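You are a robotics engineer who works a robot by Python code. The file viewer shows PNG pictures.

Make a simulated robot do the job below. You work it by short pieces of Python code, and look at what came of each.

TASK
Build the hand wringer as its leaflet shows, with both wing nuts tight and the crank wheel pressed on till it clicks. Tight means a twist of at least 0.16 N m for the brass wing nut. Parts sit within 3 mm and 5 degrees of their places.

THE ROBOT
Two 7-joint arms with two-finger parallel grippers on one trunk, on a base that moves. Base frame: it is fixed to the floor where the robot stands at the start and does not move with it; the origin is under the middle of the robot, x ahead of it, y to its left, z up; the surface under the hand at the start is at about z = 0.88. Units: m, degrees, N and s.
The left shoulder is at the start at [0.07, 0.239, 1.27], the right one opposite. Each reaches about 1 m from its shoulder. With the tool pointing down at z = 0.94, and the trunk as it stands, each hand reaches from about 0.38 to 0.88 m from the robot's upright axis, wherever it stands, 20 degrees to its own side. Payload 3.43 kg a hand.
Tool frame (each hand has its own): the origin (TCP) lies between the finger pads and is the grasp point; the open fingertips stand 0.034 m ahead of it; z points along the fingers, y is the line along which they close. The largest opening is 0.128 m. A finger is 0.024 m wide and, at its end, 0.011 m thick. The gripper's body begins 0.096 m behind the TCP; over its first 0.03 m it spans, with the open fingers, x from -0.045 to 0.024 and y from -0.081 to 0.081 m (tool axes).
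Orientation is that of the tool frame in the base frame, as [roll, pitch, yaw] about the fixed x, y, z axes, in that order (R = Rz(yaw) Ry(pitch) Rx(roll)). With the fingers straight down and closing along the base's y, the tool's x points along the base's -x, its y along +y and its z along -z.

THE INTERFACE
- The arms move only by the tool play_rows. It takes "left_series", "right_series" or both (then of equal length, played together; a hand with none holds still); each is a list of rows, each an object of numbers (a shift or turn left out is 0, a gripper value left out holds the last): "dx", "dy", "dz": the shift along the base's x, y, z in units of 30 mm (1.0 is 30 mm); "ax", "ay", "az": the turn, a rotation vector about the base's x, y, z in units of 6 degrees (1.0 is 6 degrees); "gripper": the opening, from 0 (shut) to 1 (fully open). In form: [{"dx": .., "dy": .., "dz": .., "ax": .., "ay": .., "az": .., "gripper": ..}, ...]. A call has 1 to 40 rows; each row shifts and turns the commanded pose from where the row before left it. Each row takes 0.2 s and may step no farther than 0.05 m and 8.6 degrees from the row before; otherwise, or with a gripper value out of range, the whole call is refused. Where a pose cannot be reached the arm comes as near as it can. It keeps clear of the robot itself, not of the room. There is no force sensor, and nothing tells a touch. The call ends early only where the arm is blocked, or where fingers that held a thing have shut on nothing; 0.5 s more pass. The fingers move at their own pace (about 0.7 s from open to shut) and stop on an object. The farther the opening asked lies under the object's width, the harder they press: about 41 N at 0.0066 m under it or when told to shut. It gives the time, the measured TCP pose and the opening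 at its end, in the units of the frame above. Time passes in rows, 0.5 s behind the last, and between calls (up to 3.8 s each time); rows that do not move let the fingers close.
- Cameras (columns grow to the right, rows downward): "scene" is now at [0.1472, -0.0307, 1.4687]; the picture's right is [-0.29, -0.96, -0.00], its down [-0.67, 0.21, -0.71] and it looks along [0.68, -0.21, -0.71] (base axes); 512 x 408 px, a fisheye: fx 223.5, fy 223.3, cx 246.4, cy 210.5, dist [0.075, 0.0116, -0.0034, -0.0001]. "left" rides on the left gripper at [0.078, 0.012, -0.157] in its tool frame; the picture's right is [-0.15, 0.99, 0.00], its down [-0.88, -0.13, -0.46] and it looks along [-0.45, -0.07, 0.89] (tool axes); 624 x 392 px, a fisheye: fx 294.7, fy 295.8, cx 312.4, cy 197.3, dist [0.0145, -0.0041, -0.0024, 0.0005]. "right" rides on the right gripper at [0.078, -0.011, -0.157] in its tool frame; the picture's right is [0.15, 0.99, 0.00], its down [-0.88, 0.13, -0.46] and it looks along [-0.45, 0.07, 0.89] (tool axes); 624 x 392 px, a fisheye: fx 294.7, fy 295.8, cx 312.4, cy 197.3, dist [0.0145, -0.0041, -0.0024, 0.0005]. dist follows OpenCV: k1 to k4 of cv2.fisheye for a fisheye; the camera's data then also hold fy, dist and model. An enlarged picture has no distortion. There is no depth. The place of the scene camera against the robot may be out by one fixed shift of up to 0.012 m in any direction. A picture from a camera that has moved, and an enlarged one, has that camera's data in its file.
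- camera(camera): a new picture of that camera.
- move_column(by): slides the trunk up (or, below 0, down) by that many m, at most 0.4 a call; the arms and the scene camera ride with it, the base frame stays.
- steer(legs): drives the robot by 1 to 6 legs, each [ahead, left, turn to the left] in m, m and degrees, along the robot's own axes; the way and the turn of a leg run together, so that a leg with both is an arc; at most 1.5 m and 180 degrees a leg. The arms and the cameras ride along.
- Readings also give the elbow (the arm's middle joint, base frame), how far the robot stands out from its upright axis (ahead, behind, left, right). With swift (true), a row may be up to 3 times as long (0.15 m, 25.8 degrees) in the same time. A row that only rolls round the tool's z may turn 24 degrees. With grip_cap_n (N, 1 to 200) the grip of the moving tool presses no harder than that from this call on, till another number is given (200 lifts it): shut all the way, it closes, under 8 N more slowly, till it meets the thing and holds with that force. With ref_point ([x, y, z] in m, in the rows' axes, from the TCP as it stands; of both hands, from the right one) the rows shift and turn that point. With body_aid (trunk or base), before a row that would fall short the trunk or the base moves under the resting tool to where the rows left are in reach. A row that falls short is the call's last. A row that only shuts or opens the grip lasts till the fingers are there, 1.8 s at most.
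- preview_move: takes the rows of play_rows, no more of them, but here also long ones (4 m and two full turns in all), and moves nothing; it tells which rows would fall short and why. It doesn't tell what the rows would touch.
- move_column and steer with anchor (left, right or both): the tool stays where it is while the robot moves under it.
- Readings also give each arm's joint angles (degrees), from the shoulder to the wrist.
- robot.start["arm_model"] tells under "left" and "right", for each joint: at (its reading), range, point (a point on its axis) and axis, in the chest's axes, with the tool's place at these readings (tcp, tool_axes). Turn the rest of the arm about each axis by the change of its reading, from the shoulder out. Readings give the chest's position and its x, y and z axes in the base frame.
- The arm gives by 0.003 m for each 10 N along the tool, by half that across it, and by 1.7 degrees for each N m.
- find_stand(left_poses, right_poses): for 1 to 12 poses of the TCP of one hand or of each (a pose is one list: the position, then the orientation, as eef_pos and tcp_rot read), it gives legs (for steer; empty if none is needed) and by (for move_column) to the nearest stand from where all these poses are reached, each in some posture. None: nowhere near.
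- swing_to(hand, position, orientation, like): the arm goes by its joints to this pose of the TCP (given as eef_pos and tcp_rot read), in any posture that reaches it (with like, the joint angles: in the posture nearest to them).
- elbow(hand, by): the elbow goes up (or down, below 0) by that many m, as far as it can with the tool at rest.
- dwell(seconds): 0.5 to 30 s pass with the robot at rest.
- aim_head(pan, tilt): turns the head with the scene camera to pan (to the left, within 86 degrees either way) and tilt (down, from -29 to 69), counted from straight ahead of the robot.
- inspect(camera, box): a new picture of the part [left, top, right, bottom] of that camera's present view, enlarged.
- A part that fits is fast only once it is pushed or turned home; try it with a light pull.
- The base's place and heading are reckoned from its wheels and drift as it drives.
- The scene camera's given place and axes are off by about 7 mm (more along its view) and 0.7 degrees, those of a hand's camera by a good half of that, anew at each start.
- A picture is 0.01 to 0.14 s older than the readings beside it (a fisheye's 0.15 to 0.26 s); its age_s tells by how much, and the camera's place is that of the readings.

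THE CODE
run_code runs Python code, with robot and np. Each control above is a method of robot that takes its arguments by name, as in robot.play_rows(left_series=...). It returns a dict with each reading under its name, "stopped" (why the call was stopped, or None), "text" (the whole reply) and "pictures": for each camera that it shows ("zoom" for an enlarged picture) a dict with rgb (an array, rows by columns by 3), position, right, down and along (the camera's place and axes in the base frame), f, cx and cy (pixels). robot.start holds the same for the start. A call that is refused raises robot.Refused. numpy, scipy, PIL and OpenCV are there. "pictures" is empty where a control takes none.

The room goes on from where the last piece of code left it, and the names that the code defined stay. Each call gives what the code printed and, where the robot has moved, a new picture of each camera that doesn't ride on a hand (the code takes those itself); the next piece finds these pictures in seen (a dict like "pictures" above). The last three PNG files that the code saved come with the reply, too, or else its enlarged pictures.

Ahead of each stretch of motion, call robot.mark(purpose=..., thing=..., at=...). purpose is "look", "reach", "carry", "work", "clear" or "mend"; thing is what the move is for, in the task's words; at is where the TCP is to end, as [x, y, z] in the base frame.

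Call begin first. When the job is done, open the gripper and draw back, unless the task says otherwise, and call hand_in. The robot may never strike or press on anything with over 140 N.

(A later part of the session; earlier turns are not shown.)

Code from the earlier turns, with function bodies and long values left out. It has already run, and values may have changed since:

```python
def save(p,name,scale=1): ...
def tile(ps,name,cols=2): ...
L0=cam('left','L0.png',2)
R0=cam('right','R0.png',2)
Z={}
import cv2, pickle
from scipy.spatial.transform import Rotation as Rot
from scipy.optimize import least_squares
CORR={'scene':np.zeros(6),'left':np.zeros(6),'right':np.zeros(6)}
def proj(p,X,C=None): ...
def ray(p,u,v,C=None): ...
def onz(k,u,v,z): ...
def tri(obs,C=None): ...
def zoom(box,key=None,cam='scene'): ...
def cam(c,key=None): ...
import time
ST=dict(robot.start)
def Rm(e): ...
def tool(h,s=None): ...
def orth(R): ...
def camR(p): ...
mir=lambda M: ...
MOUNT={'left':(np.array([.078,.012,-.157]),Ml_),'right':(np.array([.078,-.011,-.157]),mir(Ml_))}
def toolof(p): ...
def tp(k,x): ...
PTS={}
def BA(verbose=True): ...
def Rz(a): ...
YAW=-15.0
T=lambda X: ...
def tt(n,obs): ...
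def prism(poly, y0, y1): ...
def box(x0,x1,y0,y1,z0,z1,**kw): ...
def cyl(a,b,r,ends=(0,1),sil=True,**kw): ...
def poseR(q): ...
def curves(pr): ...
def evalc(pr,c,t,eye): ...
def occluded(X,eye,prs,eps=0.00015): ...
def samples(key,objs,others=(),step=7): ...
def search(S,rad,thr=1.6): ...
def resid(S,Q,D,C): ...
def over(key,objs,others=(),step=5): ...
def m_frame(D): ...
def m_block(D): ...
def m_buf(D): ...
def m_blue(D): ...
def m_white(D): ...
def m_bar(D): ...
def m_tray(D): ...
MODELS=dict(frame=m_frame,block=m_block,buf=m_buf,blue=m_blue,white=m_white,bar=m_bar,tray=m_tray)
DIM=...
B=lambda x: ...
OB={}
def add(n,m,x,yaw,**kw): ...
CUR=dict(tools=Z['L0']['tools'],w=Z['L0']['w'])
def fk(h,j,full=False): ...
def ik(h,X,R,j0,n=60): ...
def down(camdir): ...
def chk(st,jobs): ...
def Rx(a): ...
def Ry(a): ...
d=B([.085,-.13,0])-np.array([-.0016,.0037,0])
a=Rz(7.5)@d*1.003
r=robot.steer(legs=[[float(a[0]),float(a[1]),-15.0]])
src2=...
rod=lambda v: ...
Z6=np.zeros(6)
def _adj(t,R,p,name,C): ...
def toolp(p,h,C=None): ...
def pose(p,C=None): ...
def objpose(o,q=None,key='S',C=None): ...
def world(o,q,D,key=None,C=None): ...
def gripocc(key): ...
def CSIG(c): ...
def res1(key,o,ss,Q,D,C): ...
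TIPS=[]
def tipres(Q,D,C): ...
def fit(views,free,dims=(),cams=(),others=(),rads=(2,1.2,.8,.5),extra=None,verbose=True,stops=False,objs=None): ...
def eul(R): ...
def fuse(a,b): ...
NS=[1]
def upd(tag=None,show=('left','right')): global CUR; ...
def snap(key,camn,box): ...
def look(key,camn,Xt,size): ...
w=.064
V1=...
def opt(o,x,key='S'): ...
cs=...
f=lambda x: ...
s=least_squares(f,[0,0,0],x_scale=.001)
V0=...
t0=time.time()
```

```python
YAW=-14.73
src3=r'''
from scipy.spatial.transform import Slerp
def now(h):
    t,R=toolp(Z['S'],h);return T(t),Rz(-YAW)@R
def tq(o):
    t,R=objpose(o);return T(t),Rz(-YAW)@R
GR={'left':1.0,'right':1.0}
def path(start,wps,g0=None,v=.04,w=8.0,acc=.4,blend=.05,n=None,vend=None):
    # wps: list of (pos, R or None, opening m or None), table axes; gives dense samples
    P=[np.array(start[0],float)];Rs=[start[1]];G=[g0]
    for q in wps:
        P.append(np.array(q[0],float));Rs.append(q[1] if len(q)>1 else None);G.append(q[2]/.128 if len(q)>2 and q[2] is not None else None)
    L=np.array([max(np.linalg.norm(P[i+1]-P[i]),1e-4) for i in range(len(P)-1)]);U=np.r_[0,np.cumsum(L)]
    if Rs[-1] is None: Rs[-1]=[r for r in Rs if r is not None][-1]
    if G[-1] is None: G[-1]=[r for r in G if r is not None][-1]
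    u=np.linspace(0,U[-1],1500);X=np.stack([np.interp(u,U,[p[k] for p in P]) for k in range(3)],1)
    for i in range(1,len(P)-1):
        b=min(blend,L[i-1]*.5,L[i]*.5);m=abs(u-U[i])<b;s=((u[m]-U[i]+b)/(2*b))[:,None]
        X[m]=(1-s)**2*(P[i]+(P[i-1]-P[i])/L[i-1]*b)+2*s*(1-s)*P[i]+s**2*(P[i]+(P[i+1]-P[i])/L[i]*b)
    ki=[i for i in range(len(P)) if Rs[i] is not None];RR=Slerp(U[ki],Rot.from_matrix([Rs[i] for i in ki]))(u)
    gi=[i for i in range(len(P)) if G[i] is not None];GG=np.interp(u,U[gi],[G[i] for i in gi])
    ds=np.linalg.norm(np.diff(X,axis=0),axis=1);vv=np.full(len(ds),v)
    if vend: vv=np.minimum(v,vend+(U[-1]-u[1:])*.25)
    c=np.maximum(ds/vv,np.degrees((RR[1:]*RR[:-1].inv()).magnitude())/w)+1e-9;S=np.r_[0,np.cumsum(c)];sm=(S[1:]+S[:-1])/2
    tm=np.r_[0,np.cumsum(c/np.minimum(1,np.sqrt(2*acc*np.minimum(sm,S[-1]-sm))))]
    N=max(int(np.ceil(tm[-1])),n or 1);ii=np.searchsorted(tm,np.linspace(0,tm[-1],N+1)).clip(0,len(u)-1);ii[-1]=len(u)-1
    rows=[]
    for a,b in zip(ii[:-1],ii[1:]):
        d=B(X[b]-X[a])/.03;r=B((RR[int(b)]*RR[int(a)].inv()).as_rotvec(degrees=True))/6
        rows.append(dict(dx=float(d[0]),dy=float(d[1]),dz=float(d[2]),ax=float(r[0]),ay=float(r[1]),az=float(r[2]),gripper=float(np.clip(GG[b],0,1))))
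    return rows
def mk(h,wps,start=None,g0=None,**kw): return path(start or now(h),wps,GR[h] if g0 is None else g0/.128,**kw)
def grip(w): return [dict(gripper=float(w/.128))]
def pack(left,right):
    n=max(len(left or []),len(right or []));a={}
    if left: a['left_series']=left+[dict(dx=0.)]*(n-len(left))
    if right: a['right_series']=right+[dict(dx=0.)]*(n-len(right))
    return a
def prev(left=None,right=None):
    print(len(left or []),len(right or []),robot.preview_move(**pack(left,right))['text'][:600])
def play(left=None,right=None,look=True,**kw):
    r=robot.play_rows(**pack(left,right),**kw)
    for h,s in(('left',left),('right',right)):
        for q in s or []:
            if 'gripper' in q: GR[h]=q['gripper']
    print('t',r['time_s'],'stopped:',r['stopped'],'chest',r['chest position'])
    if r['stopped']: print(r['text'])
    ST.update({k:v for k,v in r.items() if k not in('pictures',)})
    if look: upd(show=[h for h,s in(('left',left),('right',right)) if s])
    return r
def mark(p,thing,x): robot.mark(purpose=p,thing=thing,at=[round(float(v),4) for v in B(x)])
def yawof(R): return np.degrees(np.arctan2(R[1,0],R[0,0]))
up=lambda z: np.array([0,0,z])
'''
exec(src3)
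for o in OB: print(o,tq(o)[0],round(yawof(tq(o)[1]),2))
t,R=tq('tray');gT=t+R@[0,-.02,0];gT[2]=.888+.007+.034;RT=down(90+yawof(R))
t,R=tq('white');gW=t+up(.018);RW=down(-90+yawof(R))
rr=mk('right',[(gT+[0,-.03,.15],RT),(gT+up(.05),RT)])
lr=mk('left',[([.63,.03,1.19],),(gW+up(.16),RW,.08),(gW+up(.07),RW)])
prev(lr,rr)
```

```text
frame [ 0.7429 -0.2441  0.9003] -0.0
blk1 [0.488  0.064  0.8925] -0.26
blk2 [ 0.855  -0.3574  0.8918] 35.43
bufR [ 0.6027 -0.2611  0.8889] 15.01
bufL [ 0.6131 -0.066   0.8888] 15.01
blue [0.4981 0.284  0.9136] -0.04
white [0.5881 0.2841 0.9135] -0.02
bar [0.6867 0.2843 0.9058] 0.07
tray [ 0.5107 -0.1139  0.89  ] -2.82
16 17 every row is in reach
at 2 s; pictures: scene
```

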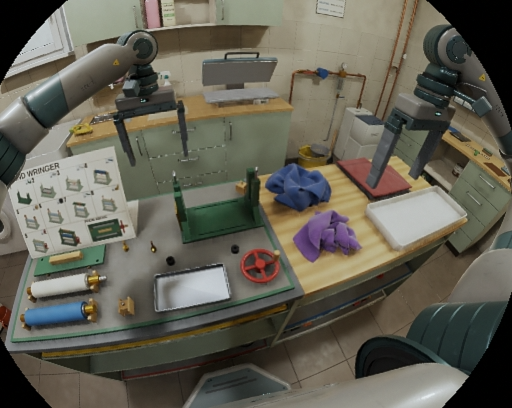

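```python
mark('reach','drip tray',gT)
r=play(lr,rr);print(r['text'])
print(gT+up(.05),eul(Rz(YAW)@RT),gW+up(.07),eul(Rz(YAW)@RW))
V2=[look('2ra','right',[.51,-.04,.9],.16),look('2rb','right',[.55,-.22,.9],.2),look('2rc','right',[.745,-.2,.98],.3),look('2rd','right',[.49,.064,.9],.08),
look('2la','left',[.55,.17,.91],.16),look('2lb','left',[.68,.2,.91],.16),look('2lc','left',[.49,.064,.9],.08),look('2sa','scene',[.745,-.246,1.0],.33),look('2sb','scene',[.58,.28,.9],.3),look('2sc','scene',[.54,-.08,.9],.36)]
tile([Z['L'],Z['R']],'b.png')
tile([over(k,list(OB)) for k in ['2ra','2rb','2rc','2la']],'a.png')
```

```text
t 7.0 stopped: None chest [0.0539, -0.1492, 1.2688]
stop 2 left cam: [0.5871 0.2857 1.002 ] [-179.83    0.01  -90.03] read: [0.586  0.2855 1.002 ] [-179.8    -0.    -90.07] w 0.0794 [89.2, 71.6, -93.5, 117.5, -92.5, 86.1, -43.8]
stop 2 right cam: [ 0.5084 -0.1333  0.9788] [-179.98    0.17   87.19] read: [ 0.5093 -0.1344  0.9809] [-180.      0.2    87.13] w 0.1278 [96.9, 14.8, -106.1, 123.8, -92.7, 74.5, 21.0]
time_s: 7.0
left_eef_pos: [0.6393, 0.1271, 1.002]
left_tcp_rot: [-179.8, 0.0, -104.8]
left_gripper_width: 0.0794
left_joint angles: [89.2, 71.6, -93.5, 117.5, -92.5, 86.1, -43.8]
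left_elbow: [0.4429, 0.4058, 1.2641]
right_eef_pos: [0.4584, -0.2595, 0.9809]
right_tcp_rot: [-180.0, 0.2, 72.4]
right_gripper_width: 0.1278
right_joint angles: [96.9, 14.8, -106.1, 123.8, -92.7, 74.5, 21.0]
right_elbow: [0.4407, -0.5839, 1.3109]
left joints allow a turn about the tool's z of: [120.0, -210.0]
right joints allow a turn about the tool's z of: [150.0, -190.0]
trunk travel left (down, up): [-0.75, 0.19]
robot x, y, heading: [0.0486, -0.1529, -15.4]
stands out: [0.563, 0.299, 0.713, 0.393]
chest position: [0.0539, -0.1492, 1.2688]
chest axes: [[0.9658, -0.2592, -0.0036], [0.2592, 0.9658, -0.0016], [0.0039, 0.0006, 1.0]]
head pan, tilt: [-17.1, 44.6]
[ 0.5097 -0.1339  0.979 ] [-180.      0.     87.18] [0.5881 0.2841 1.0015] [-180.      0.    -90.02]
at 7 s; pictures: scene, b.png, a.png
```

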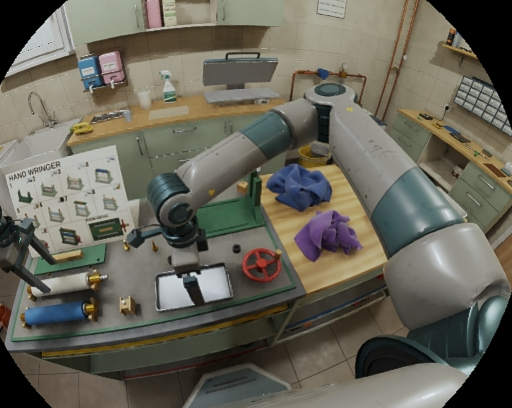

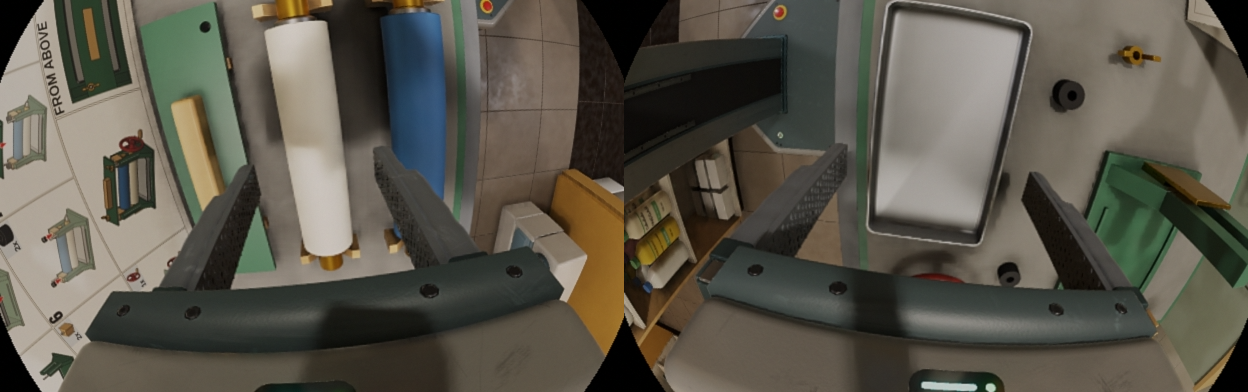

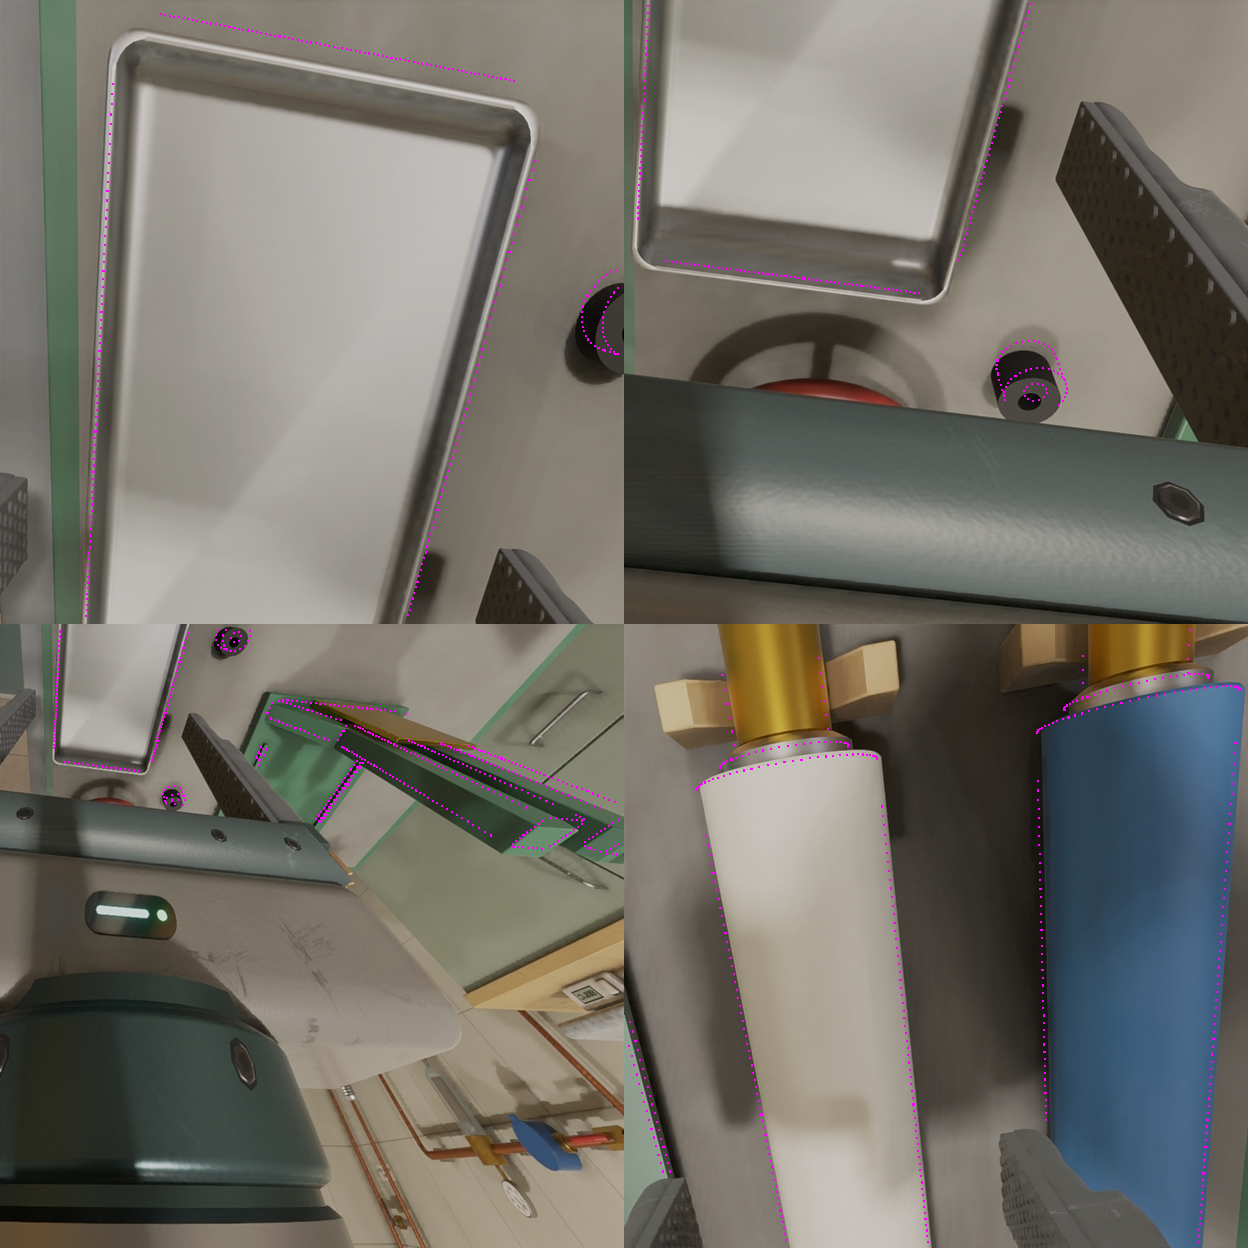

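```python
SSIG=[.003]*3+[.004]*3
def CSIG(c): return [.01]*3+[.012]*3 if c=='scene' else [.004]*3+[.007]*3 if c in('left','right') else [.01,.01,.0003,.0005,.0005,.02] if c=='drift' else SSIG
look('2re','right',[.72,-.13,.95],.14);look('2rf','right',[.65,-.04,.9],.12);look('2ld','left',[.6,.38,.9],.16)
CORR['right@2']=np.r_[B([0,.006,0]),0,0,0]
V2=['2ra','2rb','2rc','2re','2rf','2la','2lb','2ld','2sb','2sc']
fit(V2,{},objs=list(OB),stops=True,rads=(3,2,1.2,.8,.5))
tile([over(k,list(OB)) for k in ['2ra','2rb','2re','2lb']],'a.png')
print(now('right'),now('left'))
```

```text
n 2613 med 0.3
left@2 [ 0.8  0.6 -0.6 -0.6 -2.7  0.1] sd [0.2 0.2 0.1 1.6 1.8 0.6]
right@2 [ 1.9  4.6  1.5  4.7  3.4 -0.5] sd [0.1 0.1 0.2 1.2 0.9 0.7]
scene@2 [ 0.5  1.5 -0.4 -0.9  0.1  1.9] sd [1.  0.9 1.1 1.3 1.8 0.9]
(array([ 0.5095, -0.1289,  0.9814]), array([[ 0.05  ,  0.9987, -0.0048],
       [ 0.9987, -0.05  ,  0.0005],
       [ 0.0003, -0.0048, -1.    ]])) (array([0.5872, 0.2864, 1.0014]), array([[-0.0008, -1.    ,  0.006 ],
       [-1.    ,  0.0008,  0.0001],
       [-0.0001, -0.006 , -1.    ]]))
at 7 s; pictures: a.png
```

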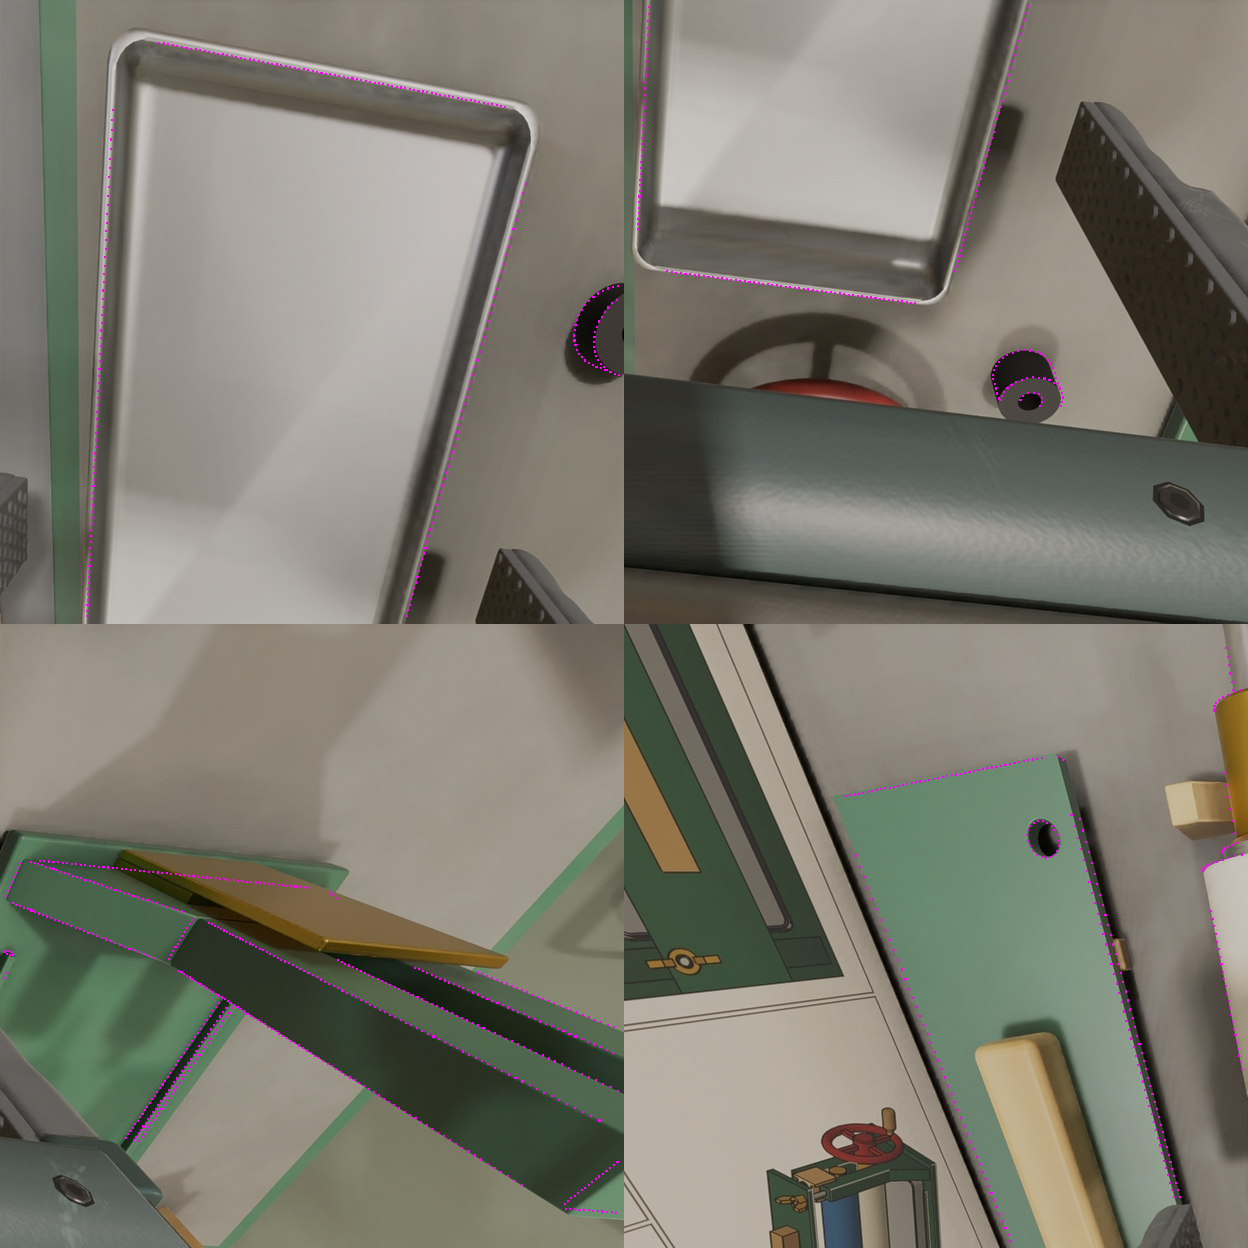

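```python
def m_tray(D):
    z=D['th']-.001
    return [cyl([s*D['tw'],-.09,z],[s*D['tw'],.09,z],D['tr'],ends=()) for s in(1,-1)]+[cyl([-.045,s*D['tl'],z],[.045,s*D['tl'],z],D['tr'],ends=()) for s in(1,-1)]+[box(-.0528,.0528,-.0978,.0978,0,.016,noedge=True)]
MODELS['tray']=m_tray;DIM.update(tw=.054,tl=.099,tr=.001,th=.02);OB['tray']['q'][2]=.8885
fit(['2ra','2rb','l_b','r_b','s_tray','1rb'],{'tray':[0,1,2,5]},dims=['tw','tl','tr'],rads=(1,.7,.5))
tile([over(k,list(OB)) for k in ['2ra','2rb']],'a.png')
```

```text
n 1461 med 0.75
tray [ 0.511  -0.1141  0.8874] [  0.     0.   -17.44] sd [0.05 0.07 0.15 0.06]
{'tw': 54.0, 'tl': 99.2, 'tr': 1.1}
at 7 s; pictures: a.png
```

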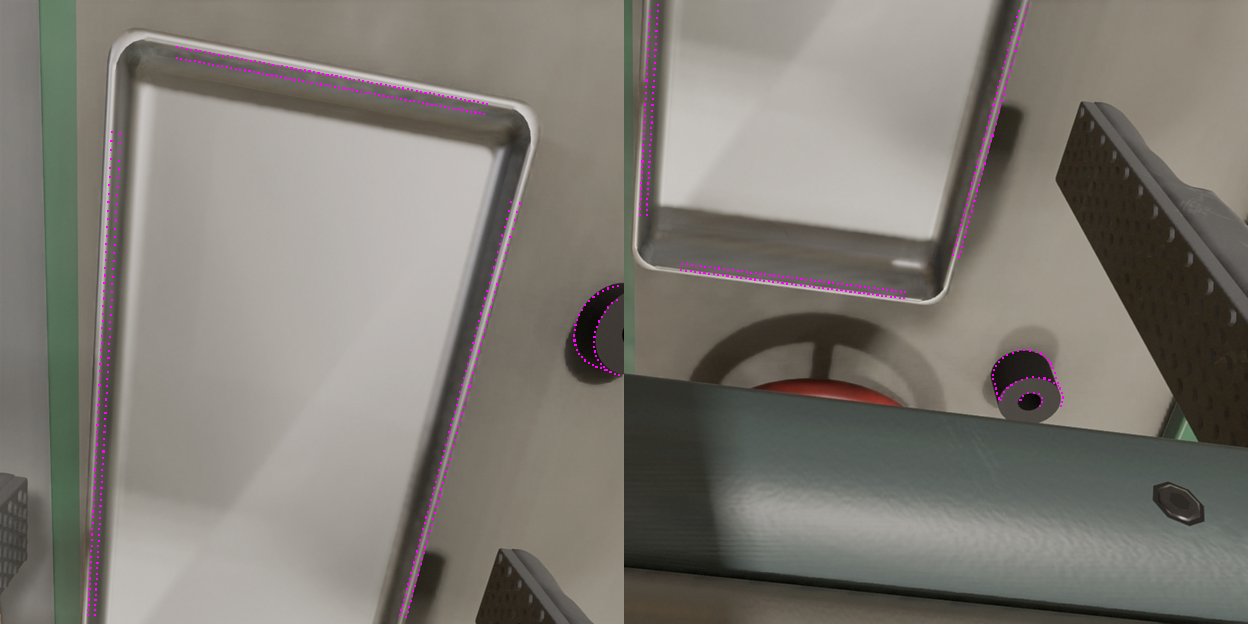

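```python
DIM.update(tw=.0543,tl=.0993,tr=.0009,th=.022);OB['tray']['q'][:3]=B([.5102,-.1138,.8885])
fit(['2ra','2rb','l_b','r_b','s_tray','1rb'],{'tray':[0,1,2,5]},dims=['tw','tl','tr'],rads=(.7,.5,.4))
tile([over(k,list(OB)) for k in ['2ra','2rb','l_b','1rb']],'a.png')
```

```text
n 1671 med 0.39
tray [ 0.5097 -0.1138  0.8889] [  0.     0.   -17.48] sd [0.04 0.05 0.1  0.05]
{'tw': 54.2, 'tl': 98.7, 'tr': 0.8}
at 7 s; pictures: a.png
```

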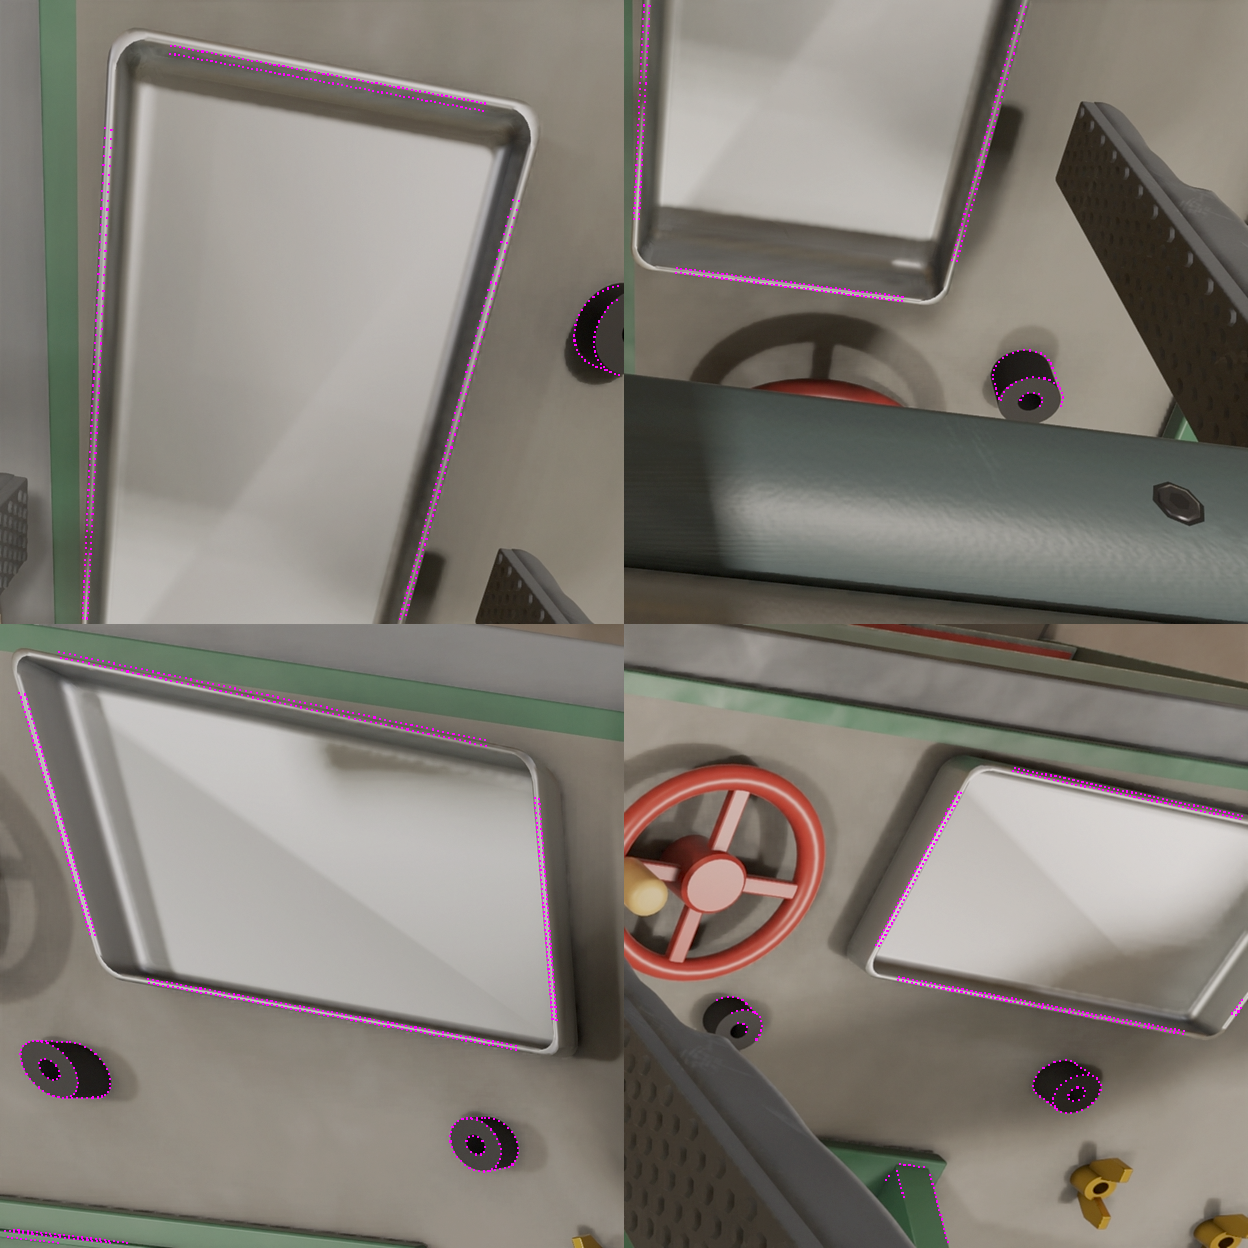

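```python
NT=[o for o in OB if o!='tray']
fit(['2rb','2rc','2re','2rf'],{},objs=NT,stops=True,rads=(2,1.2,.8,.5))
t,R=tq('tray');gT=t+R@[0,-.02,0];gT[2]=.8885+.007+.034;RT=down(90+yawof(R))
print(now('right')[0],gT)
mark('reach','drip tray',gT)
play(right=mk('right',[(gT,RT)],v=.025)+grip(.103))
V=[look('3ra','right',[.51,-.04,.9],.16),look('3rb','right',[.55,-.22,.9],.2),look('3re','right',[.72,-.13,.95],.14),look('3rf','right',[.65,-.04,.9],.12)]
CORR['right@3']=CORR['right@2'].copy()
fit(V,{},objs=NT,stops=True,rads=(3,2,1.2,.8,.5));print(now('right')[0])
fit(V,{'tray':[0,1,5]},rads=(1,.7,.5))
tile([over(k,list(OB)) for k in V],'a.png')
```

```text
n 803 med 0.24
right@2 [ 2.4  3.3 -0.6  1.3  1.9  3.2] sd [0.2 0.2 0.3 1.2 1.2 1.1]
[ 0.5103 -0.13    0.9793] [ 0.5087 -0.1338  0.9295]
t 8.9 stopped: None chest [0.054, -0.1491, 1.2688]
stop 3 right cam: [ 0.5071 -0.1365  0.9284] [-179.92    0.17   87.15] read: [ 0.5075 -0.137   0.9304] [-179.9     0.2    87.13] w 0.1095 [91.9, 14.6, -109.7, 122.7, -99.1, 73.0, 21.6]
n 451 med 0.21
right@3 [ 2.6  2.3 -0.5  0.7  0.6  2.6] sd [0.2 0.3 0.5 1.5 1.8 1.3]
[ 0.5092 -0.1338  0.929 ]
n 567 med 0.44
tray [ 0.5092 -0.1138  0.8889] [  0.     0.   -17.36] sd [0.06 0.07 0.07]
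at 9 s; pictures: scene, a.png
```

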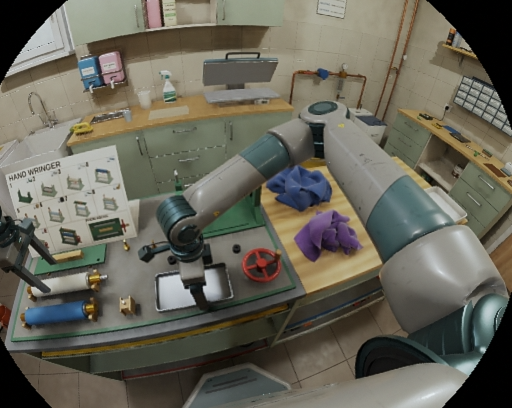

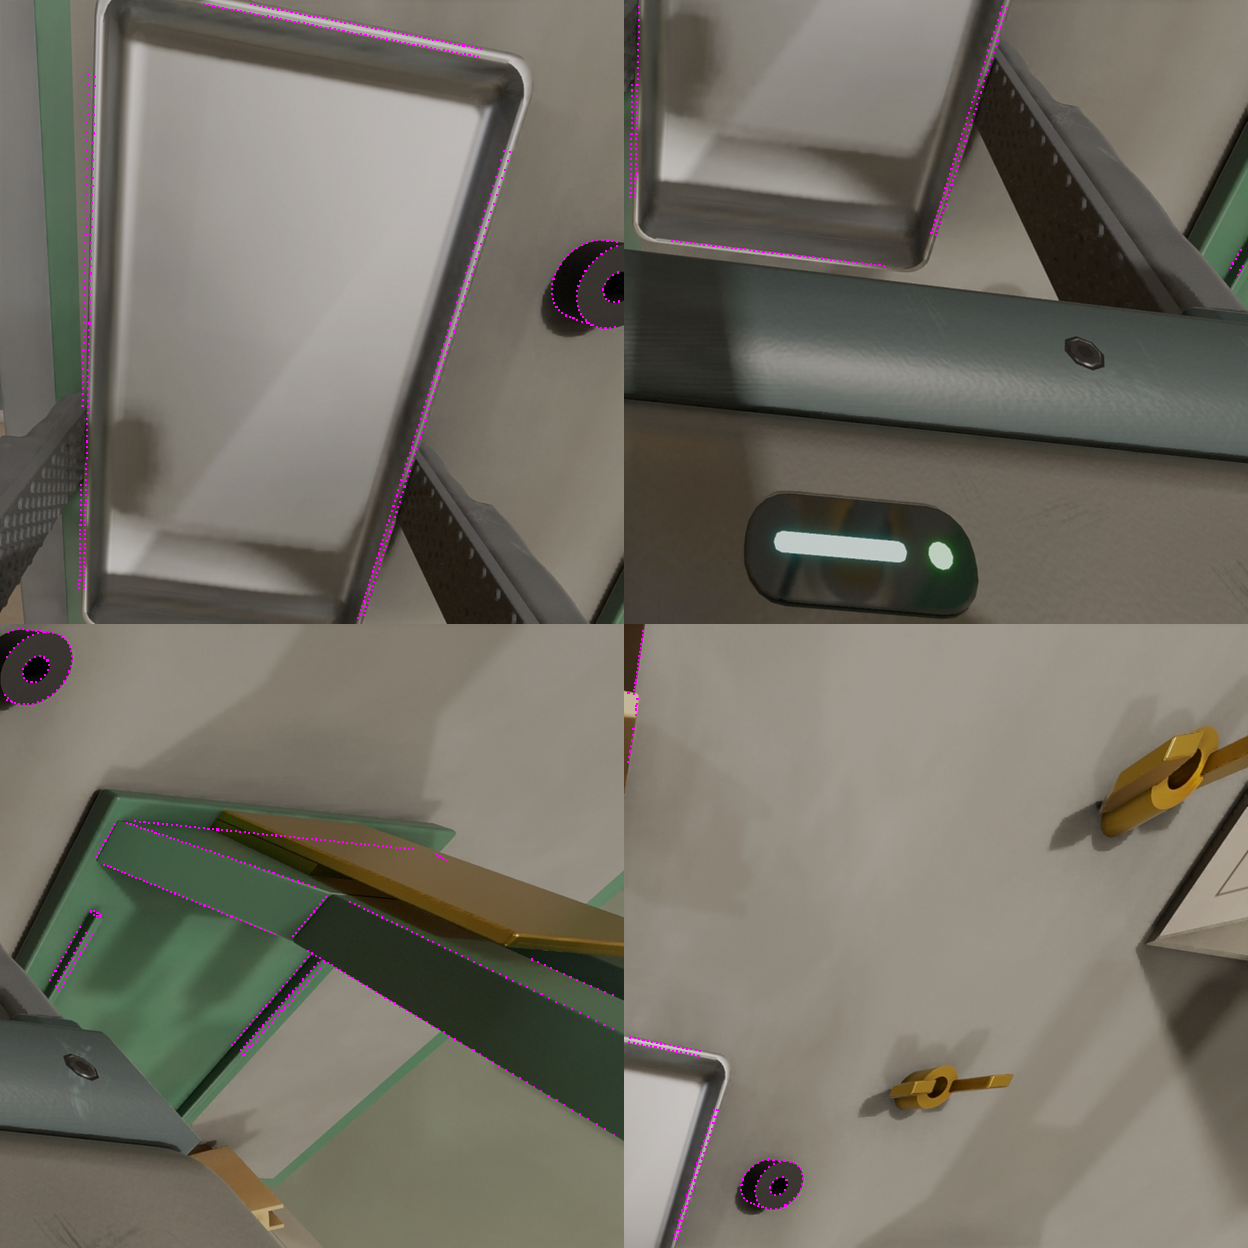

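```python
def q_of(t,R): 
    e=Rot.from_matrix(R).as_euler('ZXY',degrees=True);return np.r_[t,e[1],e[2],e[0]]
def attach(o,h):
    t,R=objpose(o);p,Rt=toolp(Z['S'],h)
    OB[o].update(held=h,R0=Rt.T@R,q=np.r_[Rt.T@(t-p),0,0,0])
def detach(o):
    t,R=objpose(o);OB[o].pop('held');OB[o].pop('R0');OB[o]['q']=q_of(t,R)
def tcp_for(o,t,R):
    h=OB[o]['held'];p,Rt=now(h);to,Ro=tq(o);dR=R@Ro.T
    return np.array(t)+dR@(p-to),dR@Rt
def F(x):
    t,R=tq('frame');return t+R@np.array(x,float)
def carry_corr():
    a,b=str(NS[0]-1),str(NS[0])
    for c in('left','right','scene'):
        if c+'@'+b not in CORR:
            for k in range(NS[0]-1,-1,-1):
                if c+'@'+str(k) in CORR: CORR[c+'@'+b]=CORR[c+'@'+str(k)].copy();break
_upd=upd
def upd(tag=None,show=('left','right')): _upd(tag,show);carry_corr()
def views(*specs):
    out=[]
    for c,x,s in specs:
        i=0
        while f"{CUR['stop']}{c[0]}{i}" in Z: i+=1
        out.append(look(f"{CUR['stop']}{c[0]}{i}",c,x,s))
    return out
def show(V,objs=None,name='a.png',cols=2): tile([over(k,objs if objs is not None else list(OB),list(OB)) for k in V],name,cols)
carry_corr()
DIM['th']=.0205
attach('tray','right');print(OB['tray'])
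RF=tq('frame')[1]
p,R=tcp_for('tray',F([-.102,0,.07]),RF);p0,R0_=now('right')
mark('carry','drip tray',tcp_for('tray',F([0,0,0]),RF)[0])
play(right=mk('right',[(p0+up(.08),),(p+[-.04,0,0],R),(p,R)]))
V=views(('right',F([-.03,.11,.08]),.14),('right',F([-.05,-.1,.05]),.16),('right',F([-.1,.08,.08]),.14),('scene',F([-.03,-.115,.1]),.24),('scene',F([-.03,.115,.1]),.24))
show(V[:4])
```

```text
{'m': 'tray', 'q': array([ 0.0202, -0.0009,  0.04  ,  0.    ,  0.    ,  0.    ]), 'held': 'right', 'R0': array([[ 0.0014,  1.    , -0.0028],
       [ 1.    , -0.0014, -0.0024],
       [-0.0024, -0.0028, -1.    ]])}
t 10.6 stopped: stopped in row 5 (right hand): the held thing left the tool; the commanded pose is now the measured one chest [0.0539, -0.1489, 1.2692]
time_s: 10.6
left_eef_pos: [0.6384, 0.1271, 1.0014]
left_tcp_rot: [-179.8, -0.1, -104.8]
left_gripper_width: 0.0794
left_joint angles: [89.1, 71.7, -93.6, 117.5, -92.6, 86.0, -43.9]
left_elbow: [0.4429, 0.4058, 1.2641]
right_eef_pos: [0.4841, -0.3343, 1.0099]
right_tcp_rot: [180.0, -0.2, 74.4]
right_gripper_width: 0.1035
right_joint angles: [99.6, 25.9, -105.1, 123.1, -88.8, 76.0, 6.6]
right_elbow: [0.3939, -0.6524, 1.3283]
right joints allow a turn about the tool's z of: [160.0, -170.0]
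trunk travel left (down, up): [-0.749, 0.191]
robot x, y, heading: [0.0486, -0.1529, -15.4]
stands out: [0.563, 0.299, 0.713, 0.469]
chest position: [0.0539, -0.1489, 1.2692]
chest axes: [[0.9658, -0.2591, -0.0036], [0.2591, 0.9659, -0.0018], [0.004, 0.0008, 1.0]]
head pan, tilt: [-17.1, 44.6]
stopped in row 5 (right hand): the held thing left the tool; the commanded pose is now the measured one
stop 4 right cam: [ 0.5526 -0.2013  1.0087] [-179.97   -0.14   89.06] read: [ 0.5532 -0.2002  1.0099] [180.    -0.2   89.13] w 0.1035 [99.6, 25.9, -105.1, 123.1, -88.8, 76.0, 6.6]
at 11 s; pictures: scene, a.png
```

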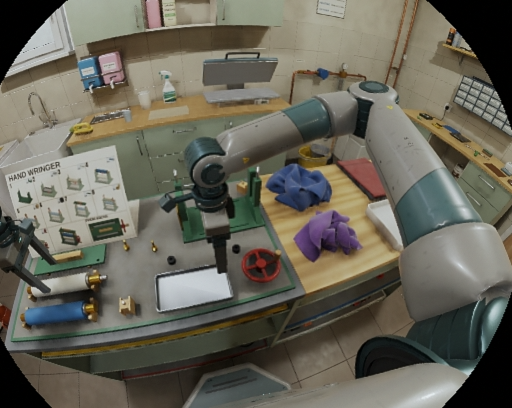

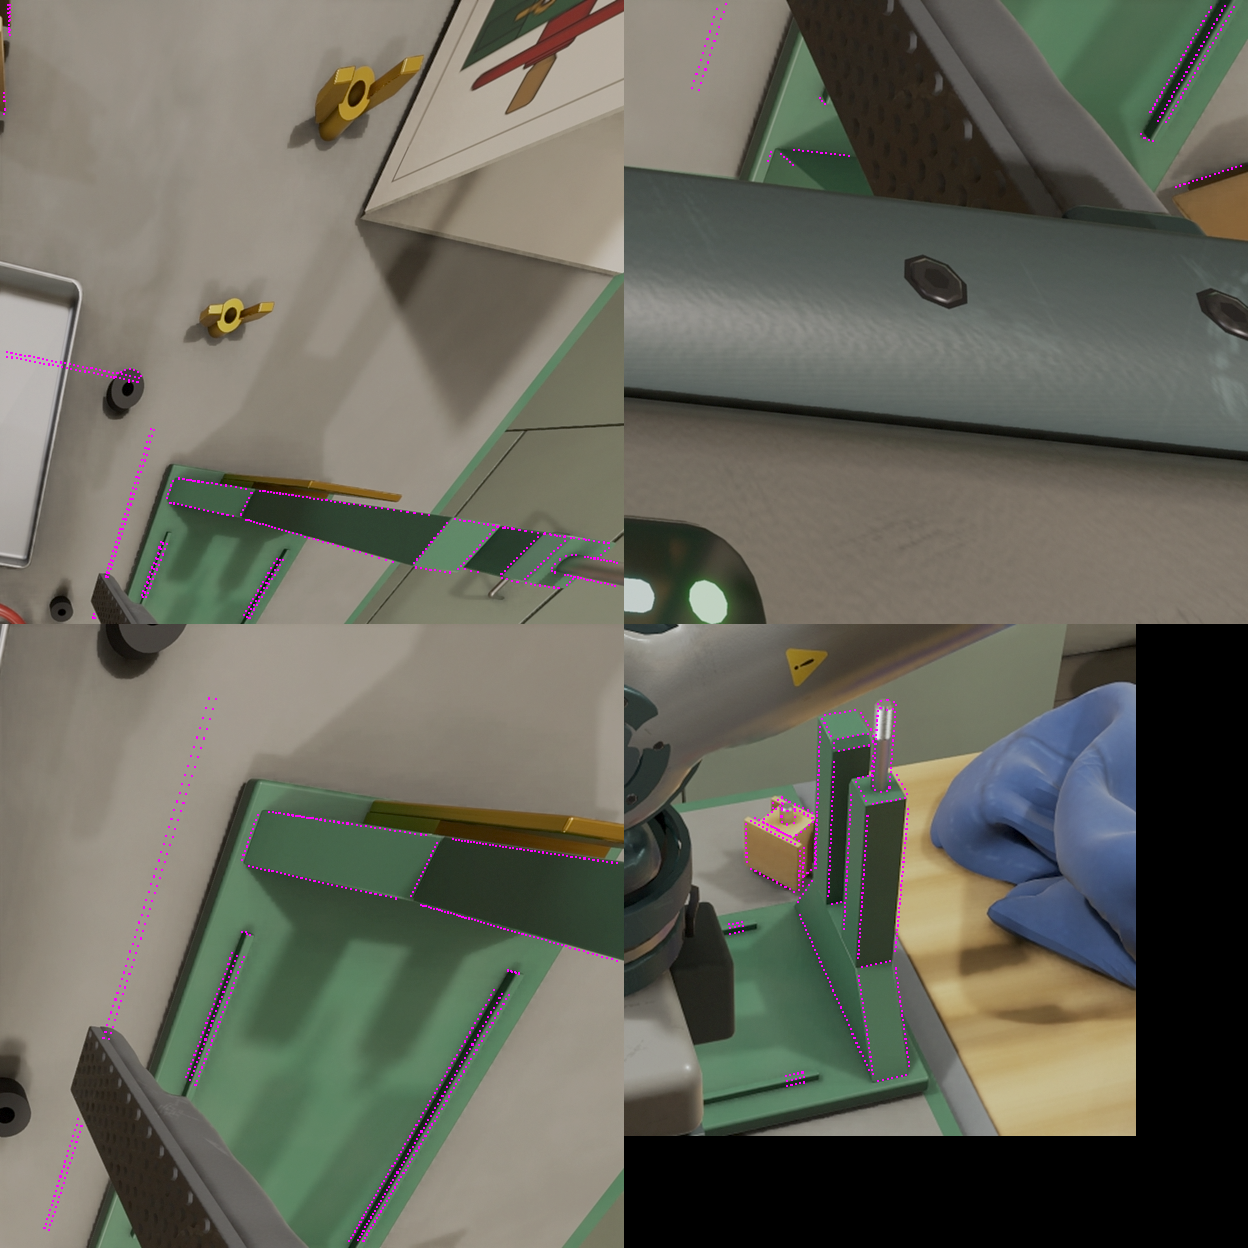

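```python
OB['tray']=dict(m='tray',q=np.r_[B([.5092,-.1138,.8885]),0,0,-17.4])
V=views(('right',[.51,-.114,.9],.26),('scene',[.51,-.114,.9],.26),('scene',[.55,-.17,1.1],.28),('left',[.51,-.114,.9],.2))
tile([over(k,NT) for k in V],'a.png')
```

```text
at 11 s; pictures: a.png
```

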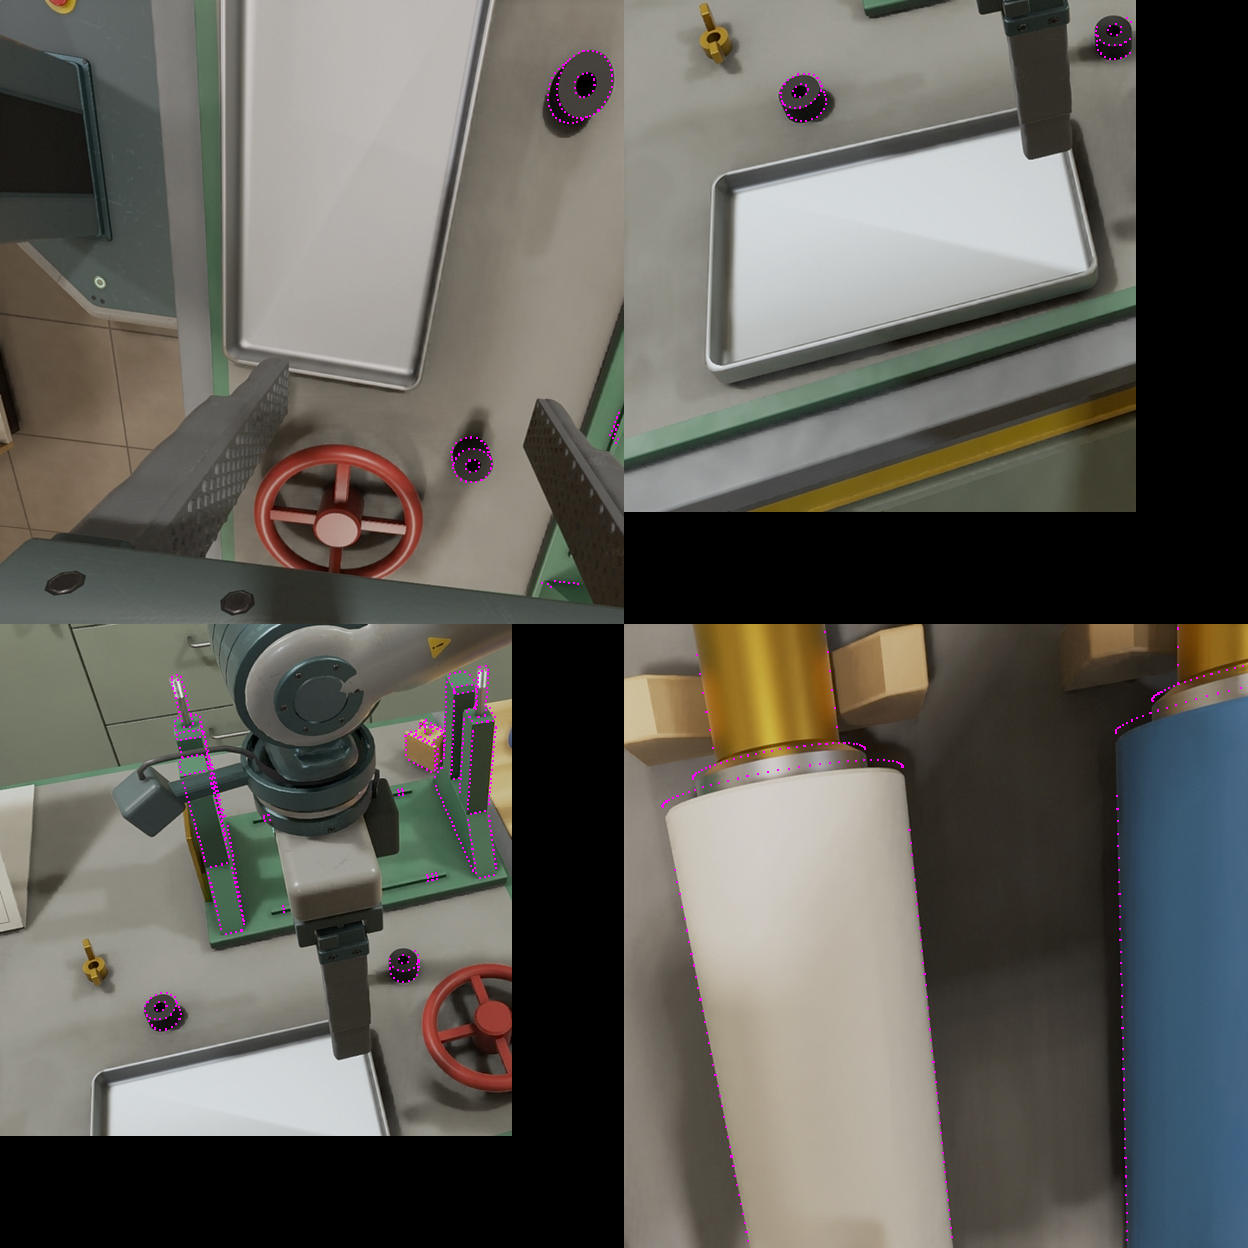

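```python
fit(['4r0','4r2','4r3','4s0','4s2'],{},objs=NT,stops=True,rads=(2,1.2,.8,.5))
c=[T(onz('4s2',u,v,.9085)) for u,v in [(88,178),(81,372),(477,270)]];print(c,(c[0]+c[2])/2)
OB['tray']['q'][:2]=B((c[0]+c[2])/2)[:2]
fit(['4r0','4r3','4s2'],{'tray':[0,1,2,5]},rads=(3,2,1,.7,.5))
p,R=toolp(Z['S'],'right')
for u,v in[(112,169),(152,214),(145,136)]:
    t,d=ray(Z['4s3'],u,v);t=R.T@(t-p);d=R.T@d
    print([t+d*(y-t[1])/d[1] for y in(-.035,.01)])
V=views(('scene',[.455,-.02,.9],.06),('scene',[.52,-.2,.99],.08))
tile([over('4r3',list(OB)),over('4s2',list(OB))]+[Z[k] for k in V],'a.png')
```

```text
n 1237 med 0.32
right@4 [ 2.3  2.  -0.5  1.2  2.2  1.5] sd [0.2 0.2 0.3 1.2 1.5 1.2]
scene@4 [ 0.  -0.2 -0.3  0.2 -0.5  1.3] sd [1.1 1.2 1.1 1.5 1.7 1.4]
[array([ 0.5666, -0.0168,  0.9085]), array([ 0.4601, -0.0132,  0.9085]), array([ 0.4532, -0.2138,  0.9085])] [ 0.5099 -0.1153  0.9085]
n 550 med 0.26
tray [ 0.5096 -0.1153  0.8867] [  0.     0.   -16.67] sd [0.1  0.18 0.26 0.11]
[array([ 0.0908, -0.035 , -0.197 ]), array([ 0.1004,  0.01  , -0.1589])]
[array([ 0.0806, -0.035 , -0.165 ]), array([ 0.0887,  0.01  , -0.122 ])]
[array([ 0.0729, -0.035 , -0.2125]), array([ 0.0798,  0.01  , -0.1768])]
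at 11 s; pictures: a.png
```

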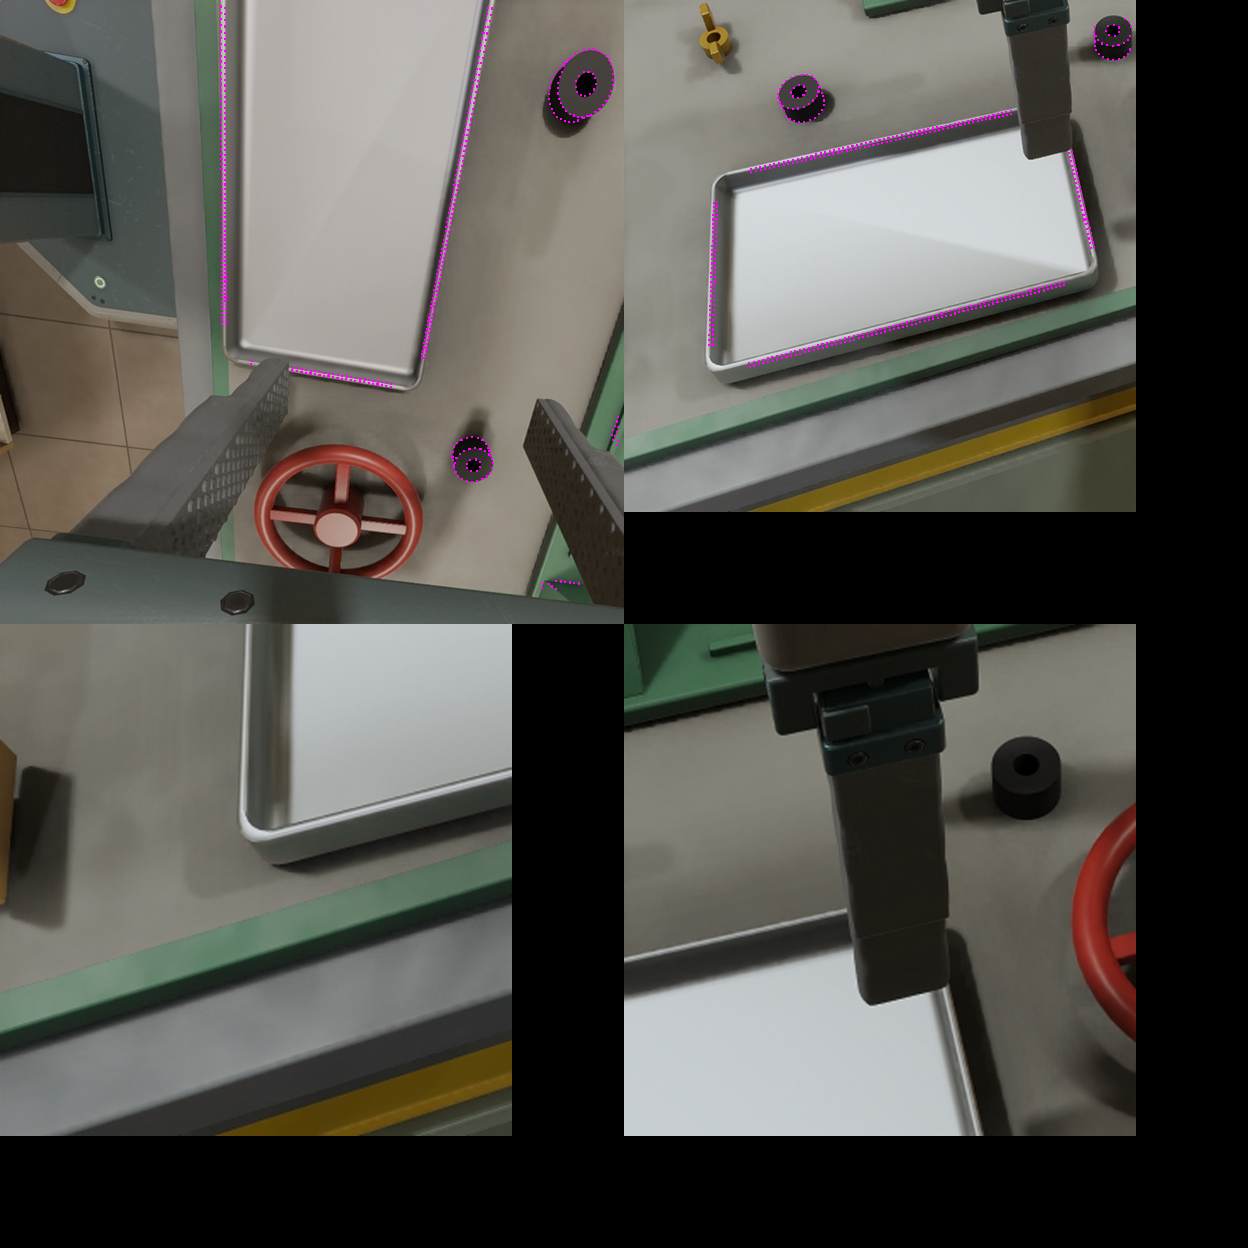

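```python
OB['tray']['q'][2]=.888;DIM['th']=.02
fit(['4r0','4r3','4s2'],{'tray':[0,1,5]},rads=(1,.7,.5))
t,R=tq('tray');gT=t.copy();gT[2]=.8885+.004+.034;RT=down(90+yawof(R))
mark('mend','drip tray',gT)
play(right=mk('right',[(gT+up(.055),RT,.128),(gT,RT)],vend=.012)+grip(0))
V=views(('right',[.51,-.04,.9],.16),('right',[.55,-.22,.9],.2),('right',[.72,-.13,.95],.14),('scene',[.455,-.115,.9],.08),('right',[.65,-.04,.9],.12))
fit([k for k in V if 'r' in k],{},objs=NT,stops=True,rads=(3,2,1.2,.8,.5));print(now('right')[0],gT)
fit(V,{'tray':[0,1,5]},rads=(1,.7,.5))
show(V[:4])
```

```text
n 556 med 0.44
tray [ 0.5097 -0.1154  0.888 ] [  0.     0.   -16.62] sd [0.1  0.18 0.12]
t 13.5 stopped: None chest [0.0549, -0.1493, 1.2687]
stop 5 right cam: [ 0.5093 -0.1185  0.9264] [-179.91    0.12   88.29] read: [ 0.5091 -0.1177  0.9257] [180.     0.1   88.23] w 0.1094 [91.2, 12.1, -109.3, 120.4, -99.1, 73.1, 21.1]
n 478 med 0.2
right@5 [ 1.6  2.5  0.2 -0.5  0.8  0. ] sd [0.3 0.2 0.8 2.  2.5 1.4]
[ 0.5101 -0.1152  0.9263] [ 0.5097 -0.1154  0.9265]
n 568 med 0.72
tray [ 0.51  -0.116  0.888] [  0.     0.   -16.54] sd [0.07 0.09 0.07]
at 14 s; pictures: scene, a.png
```

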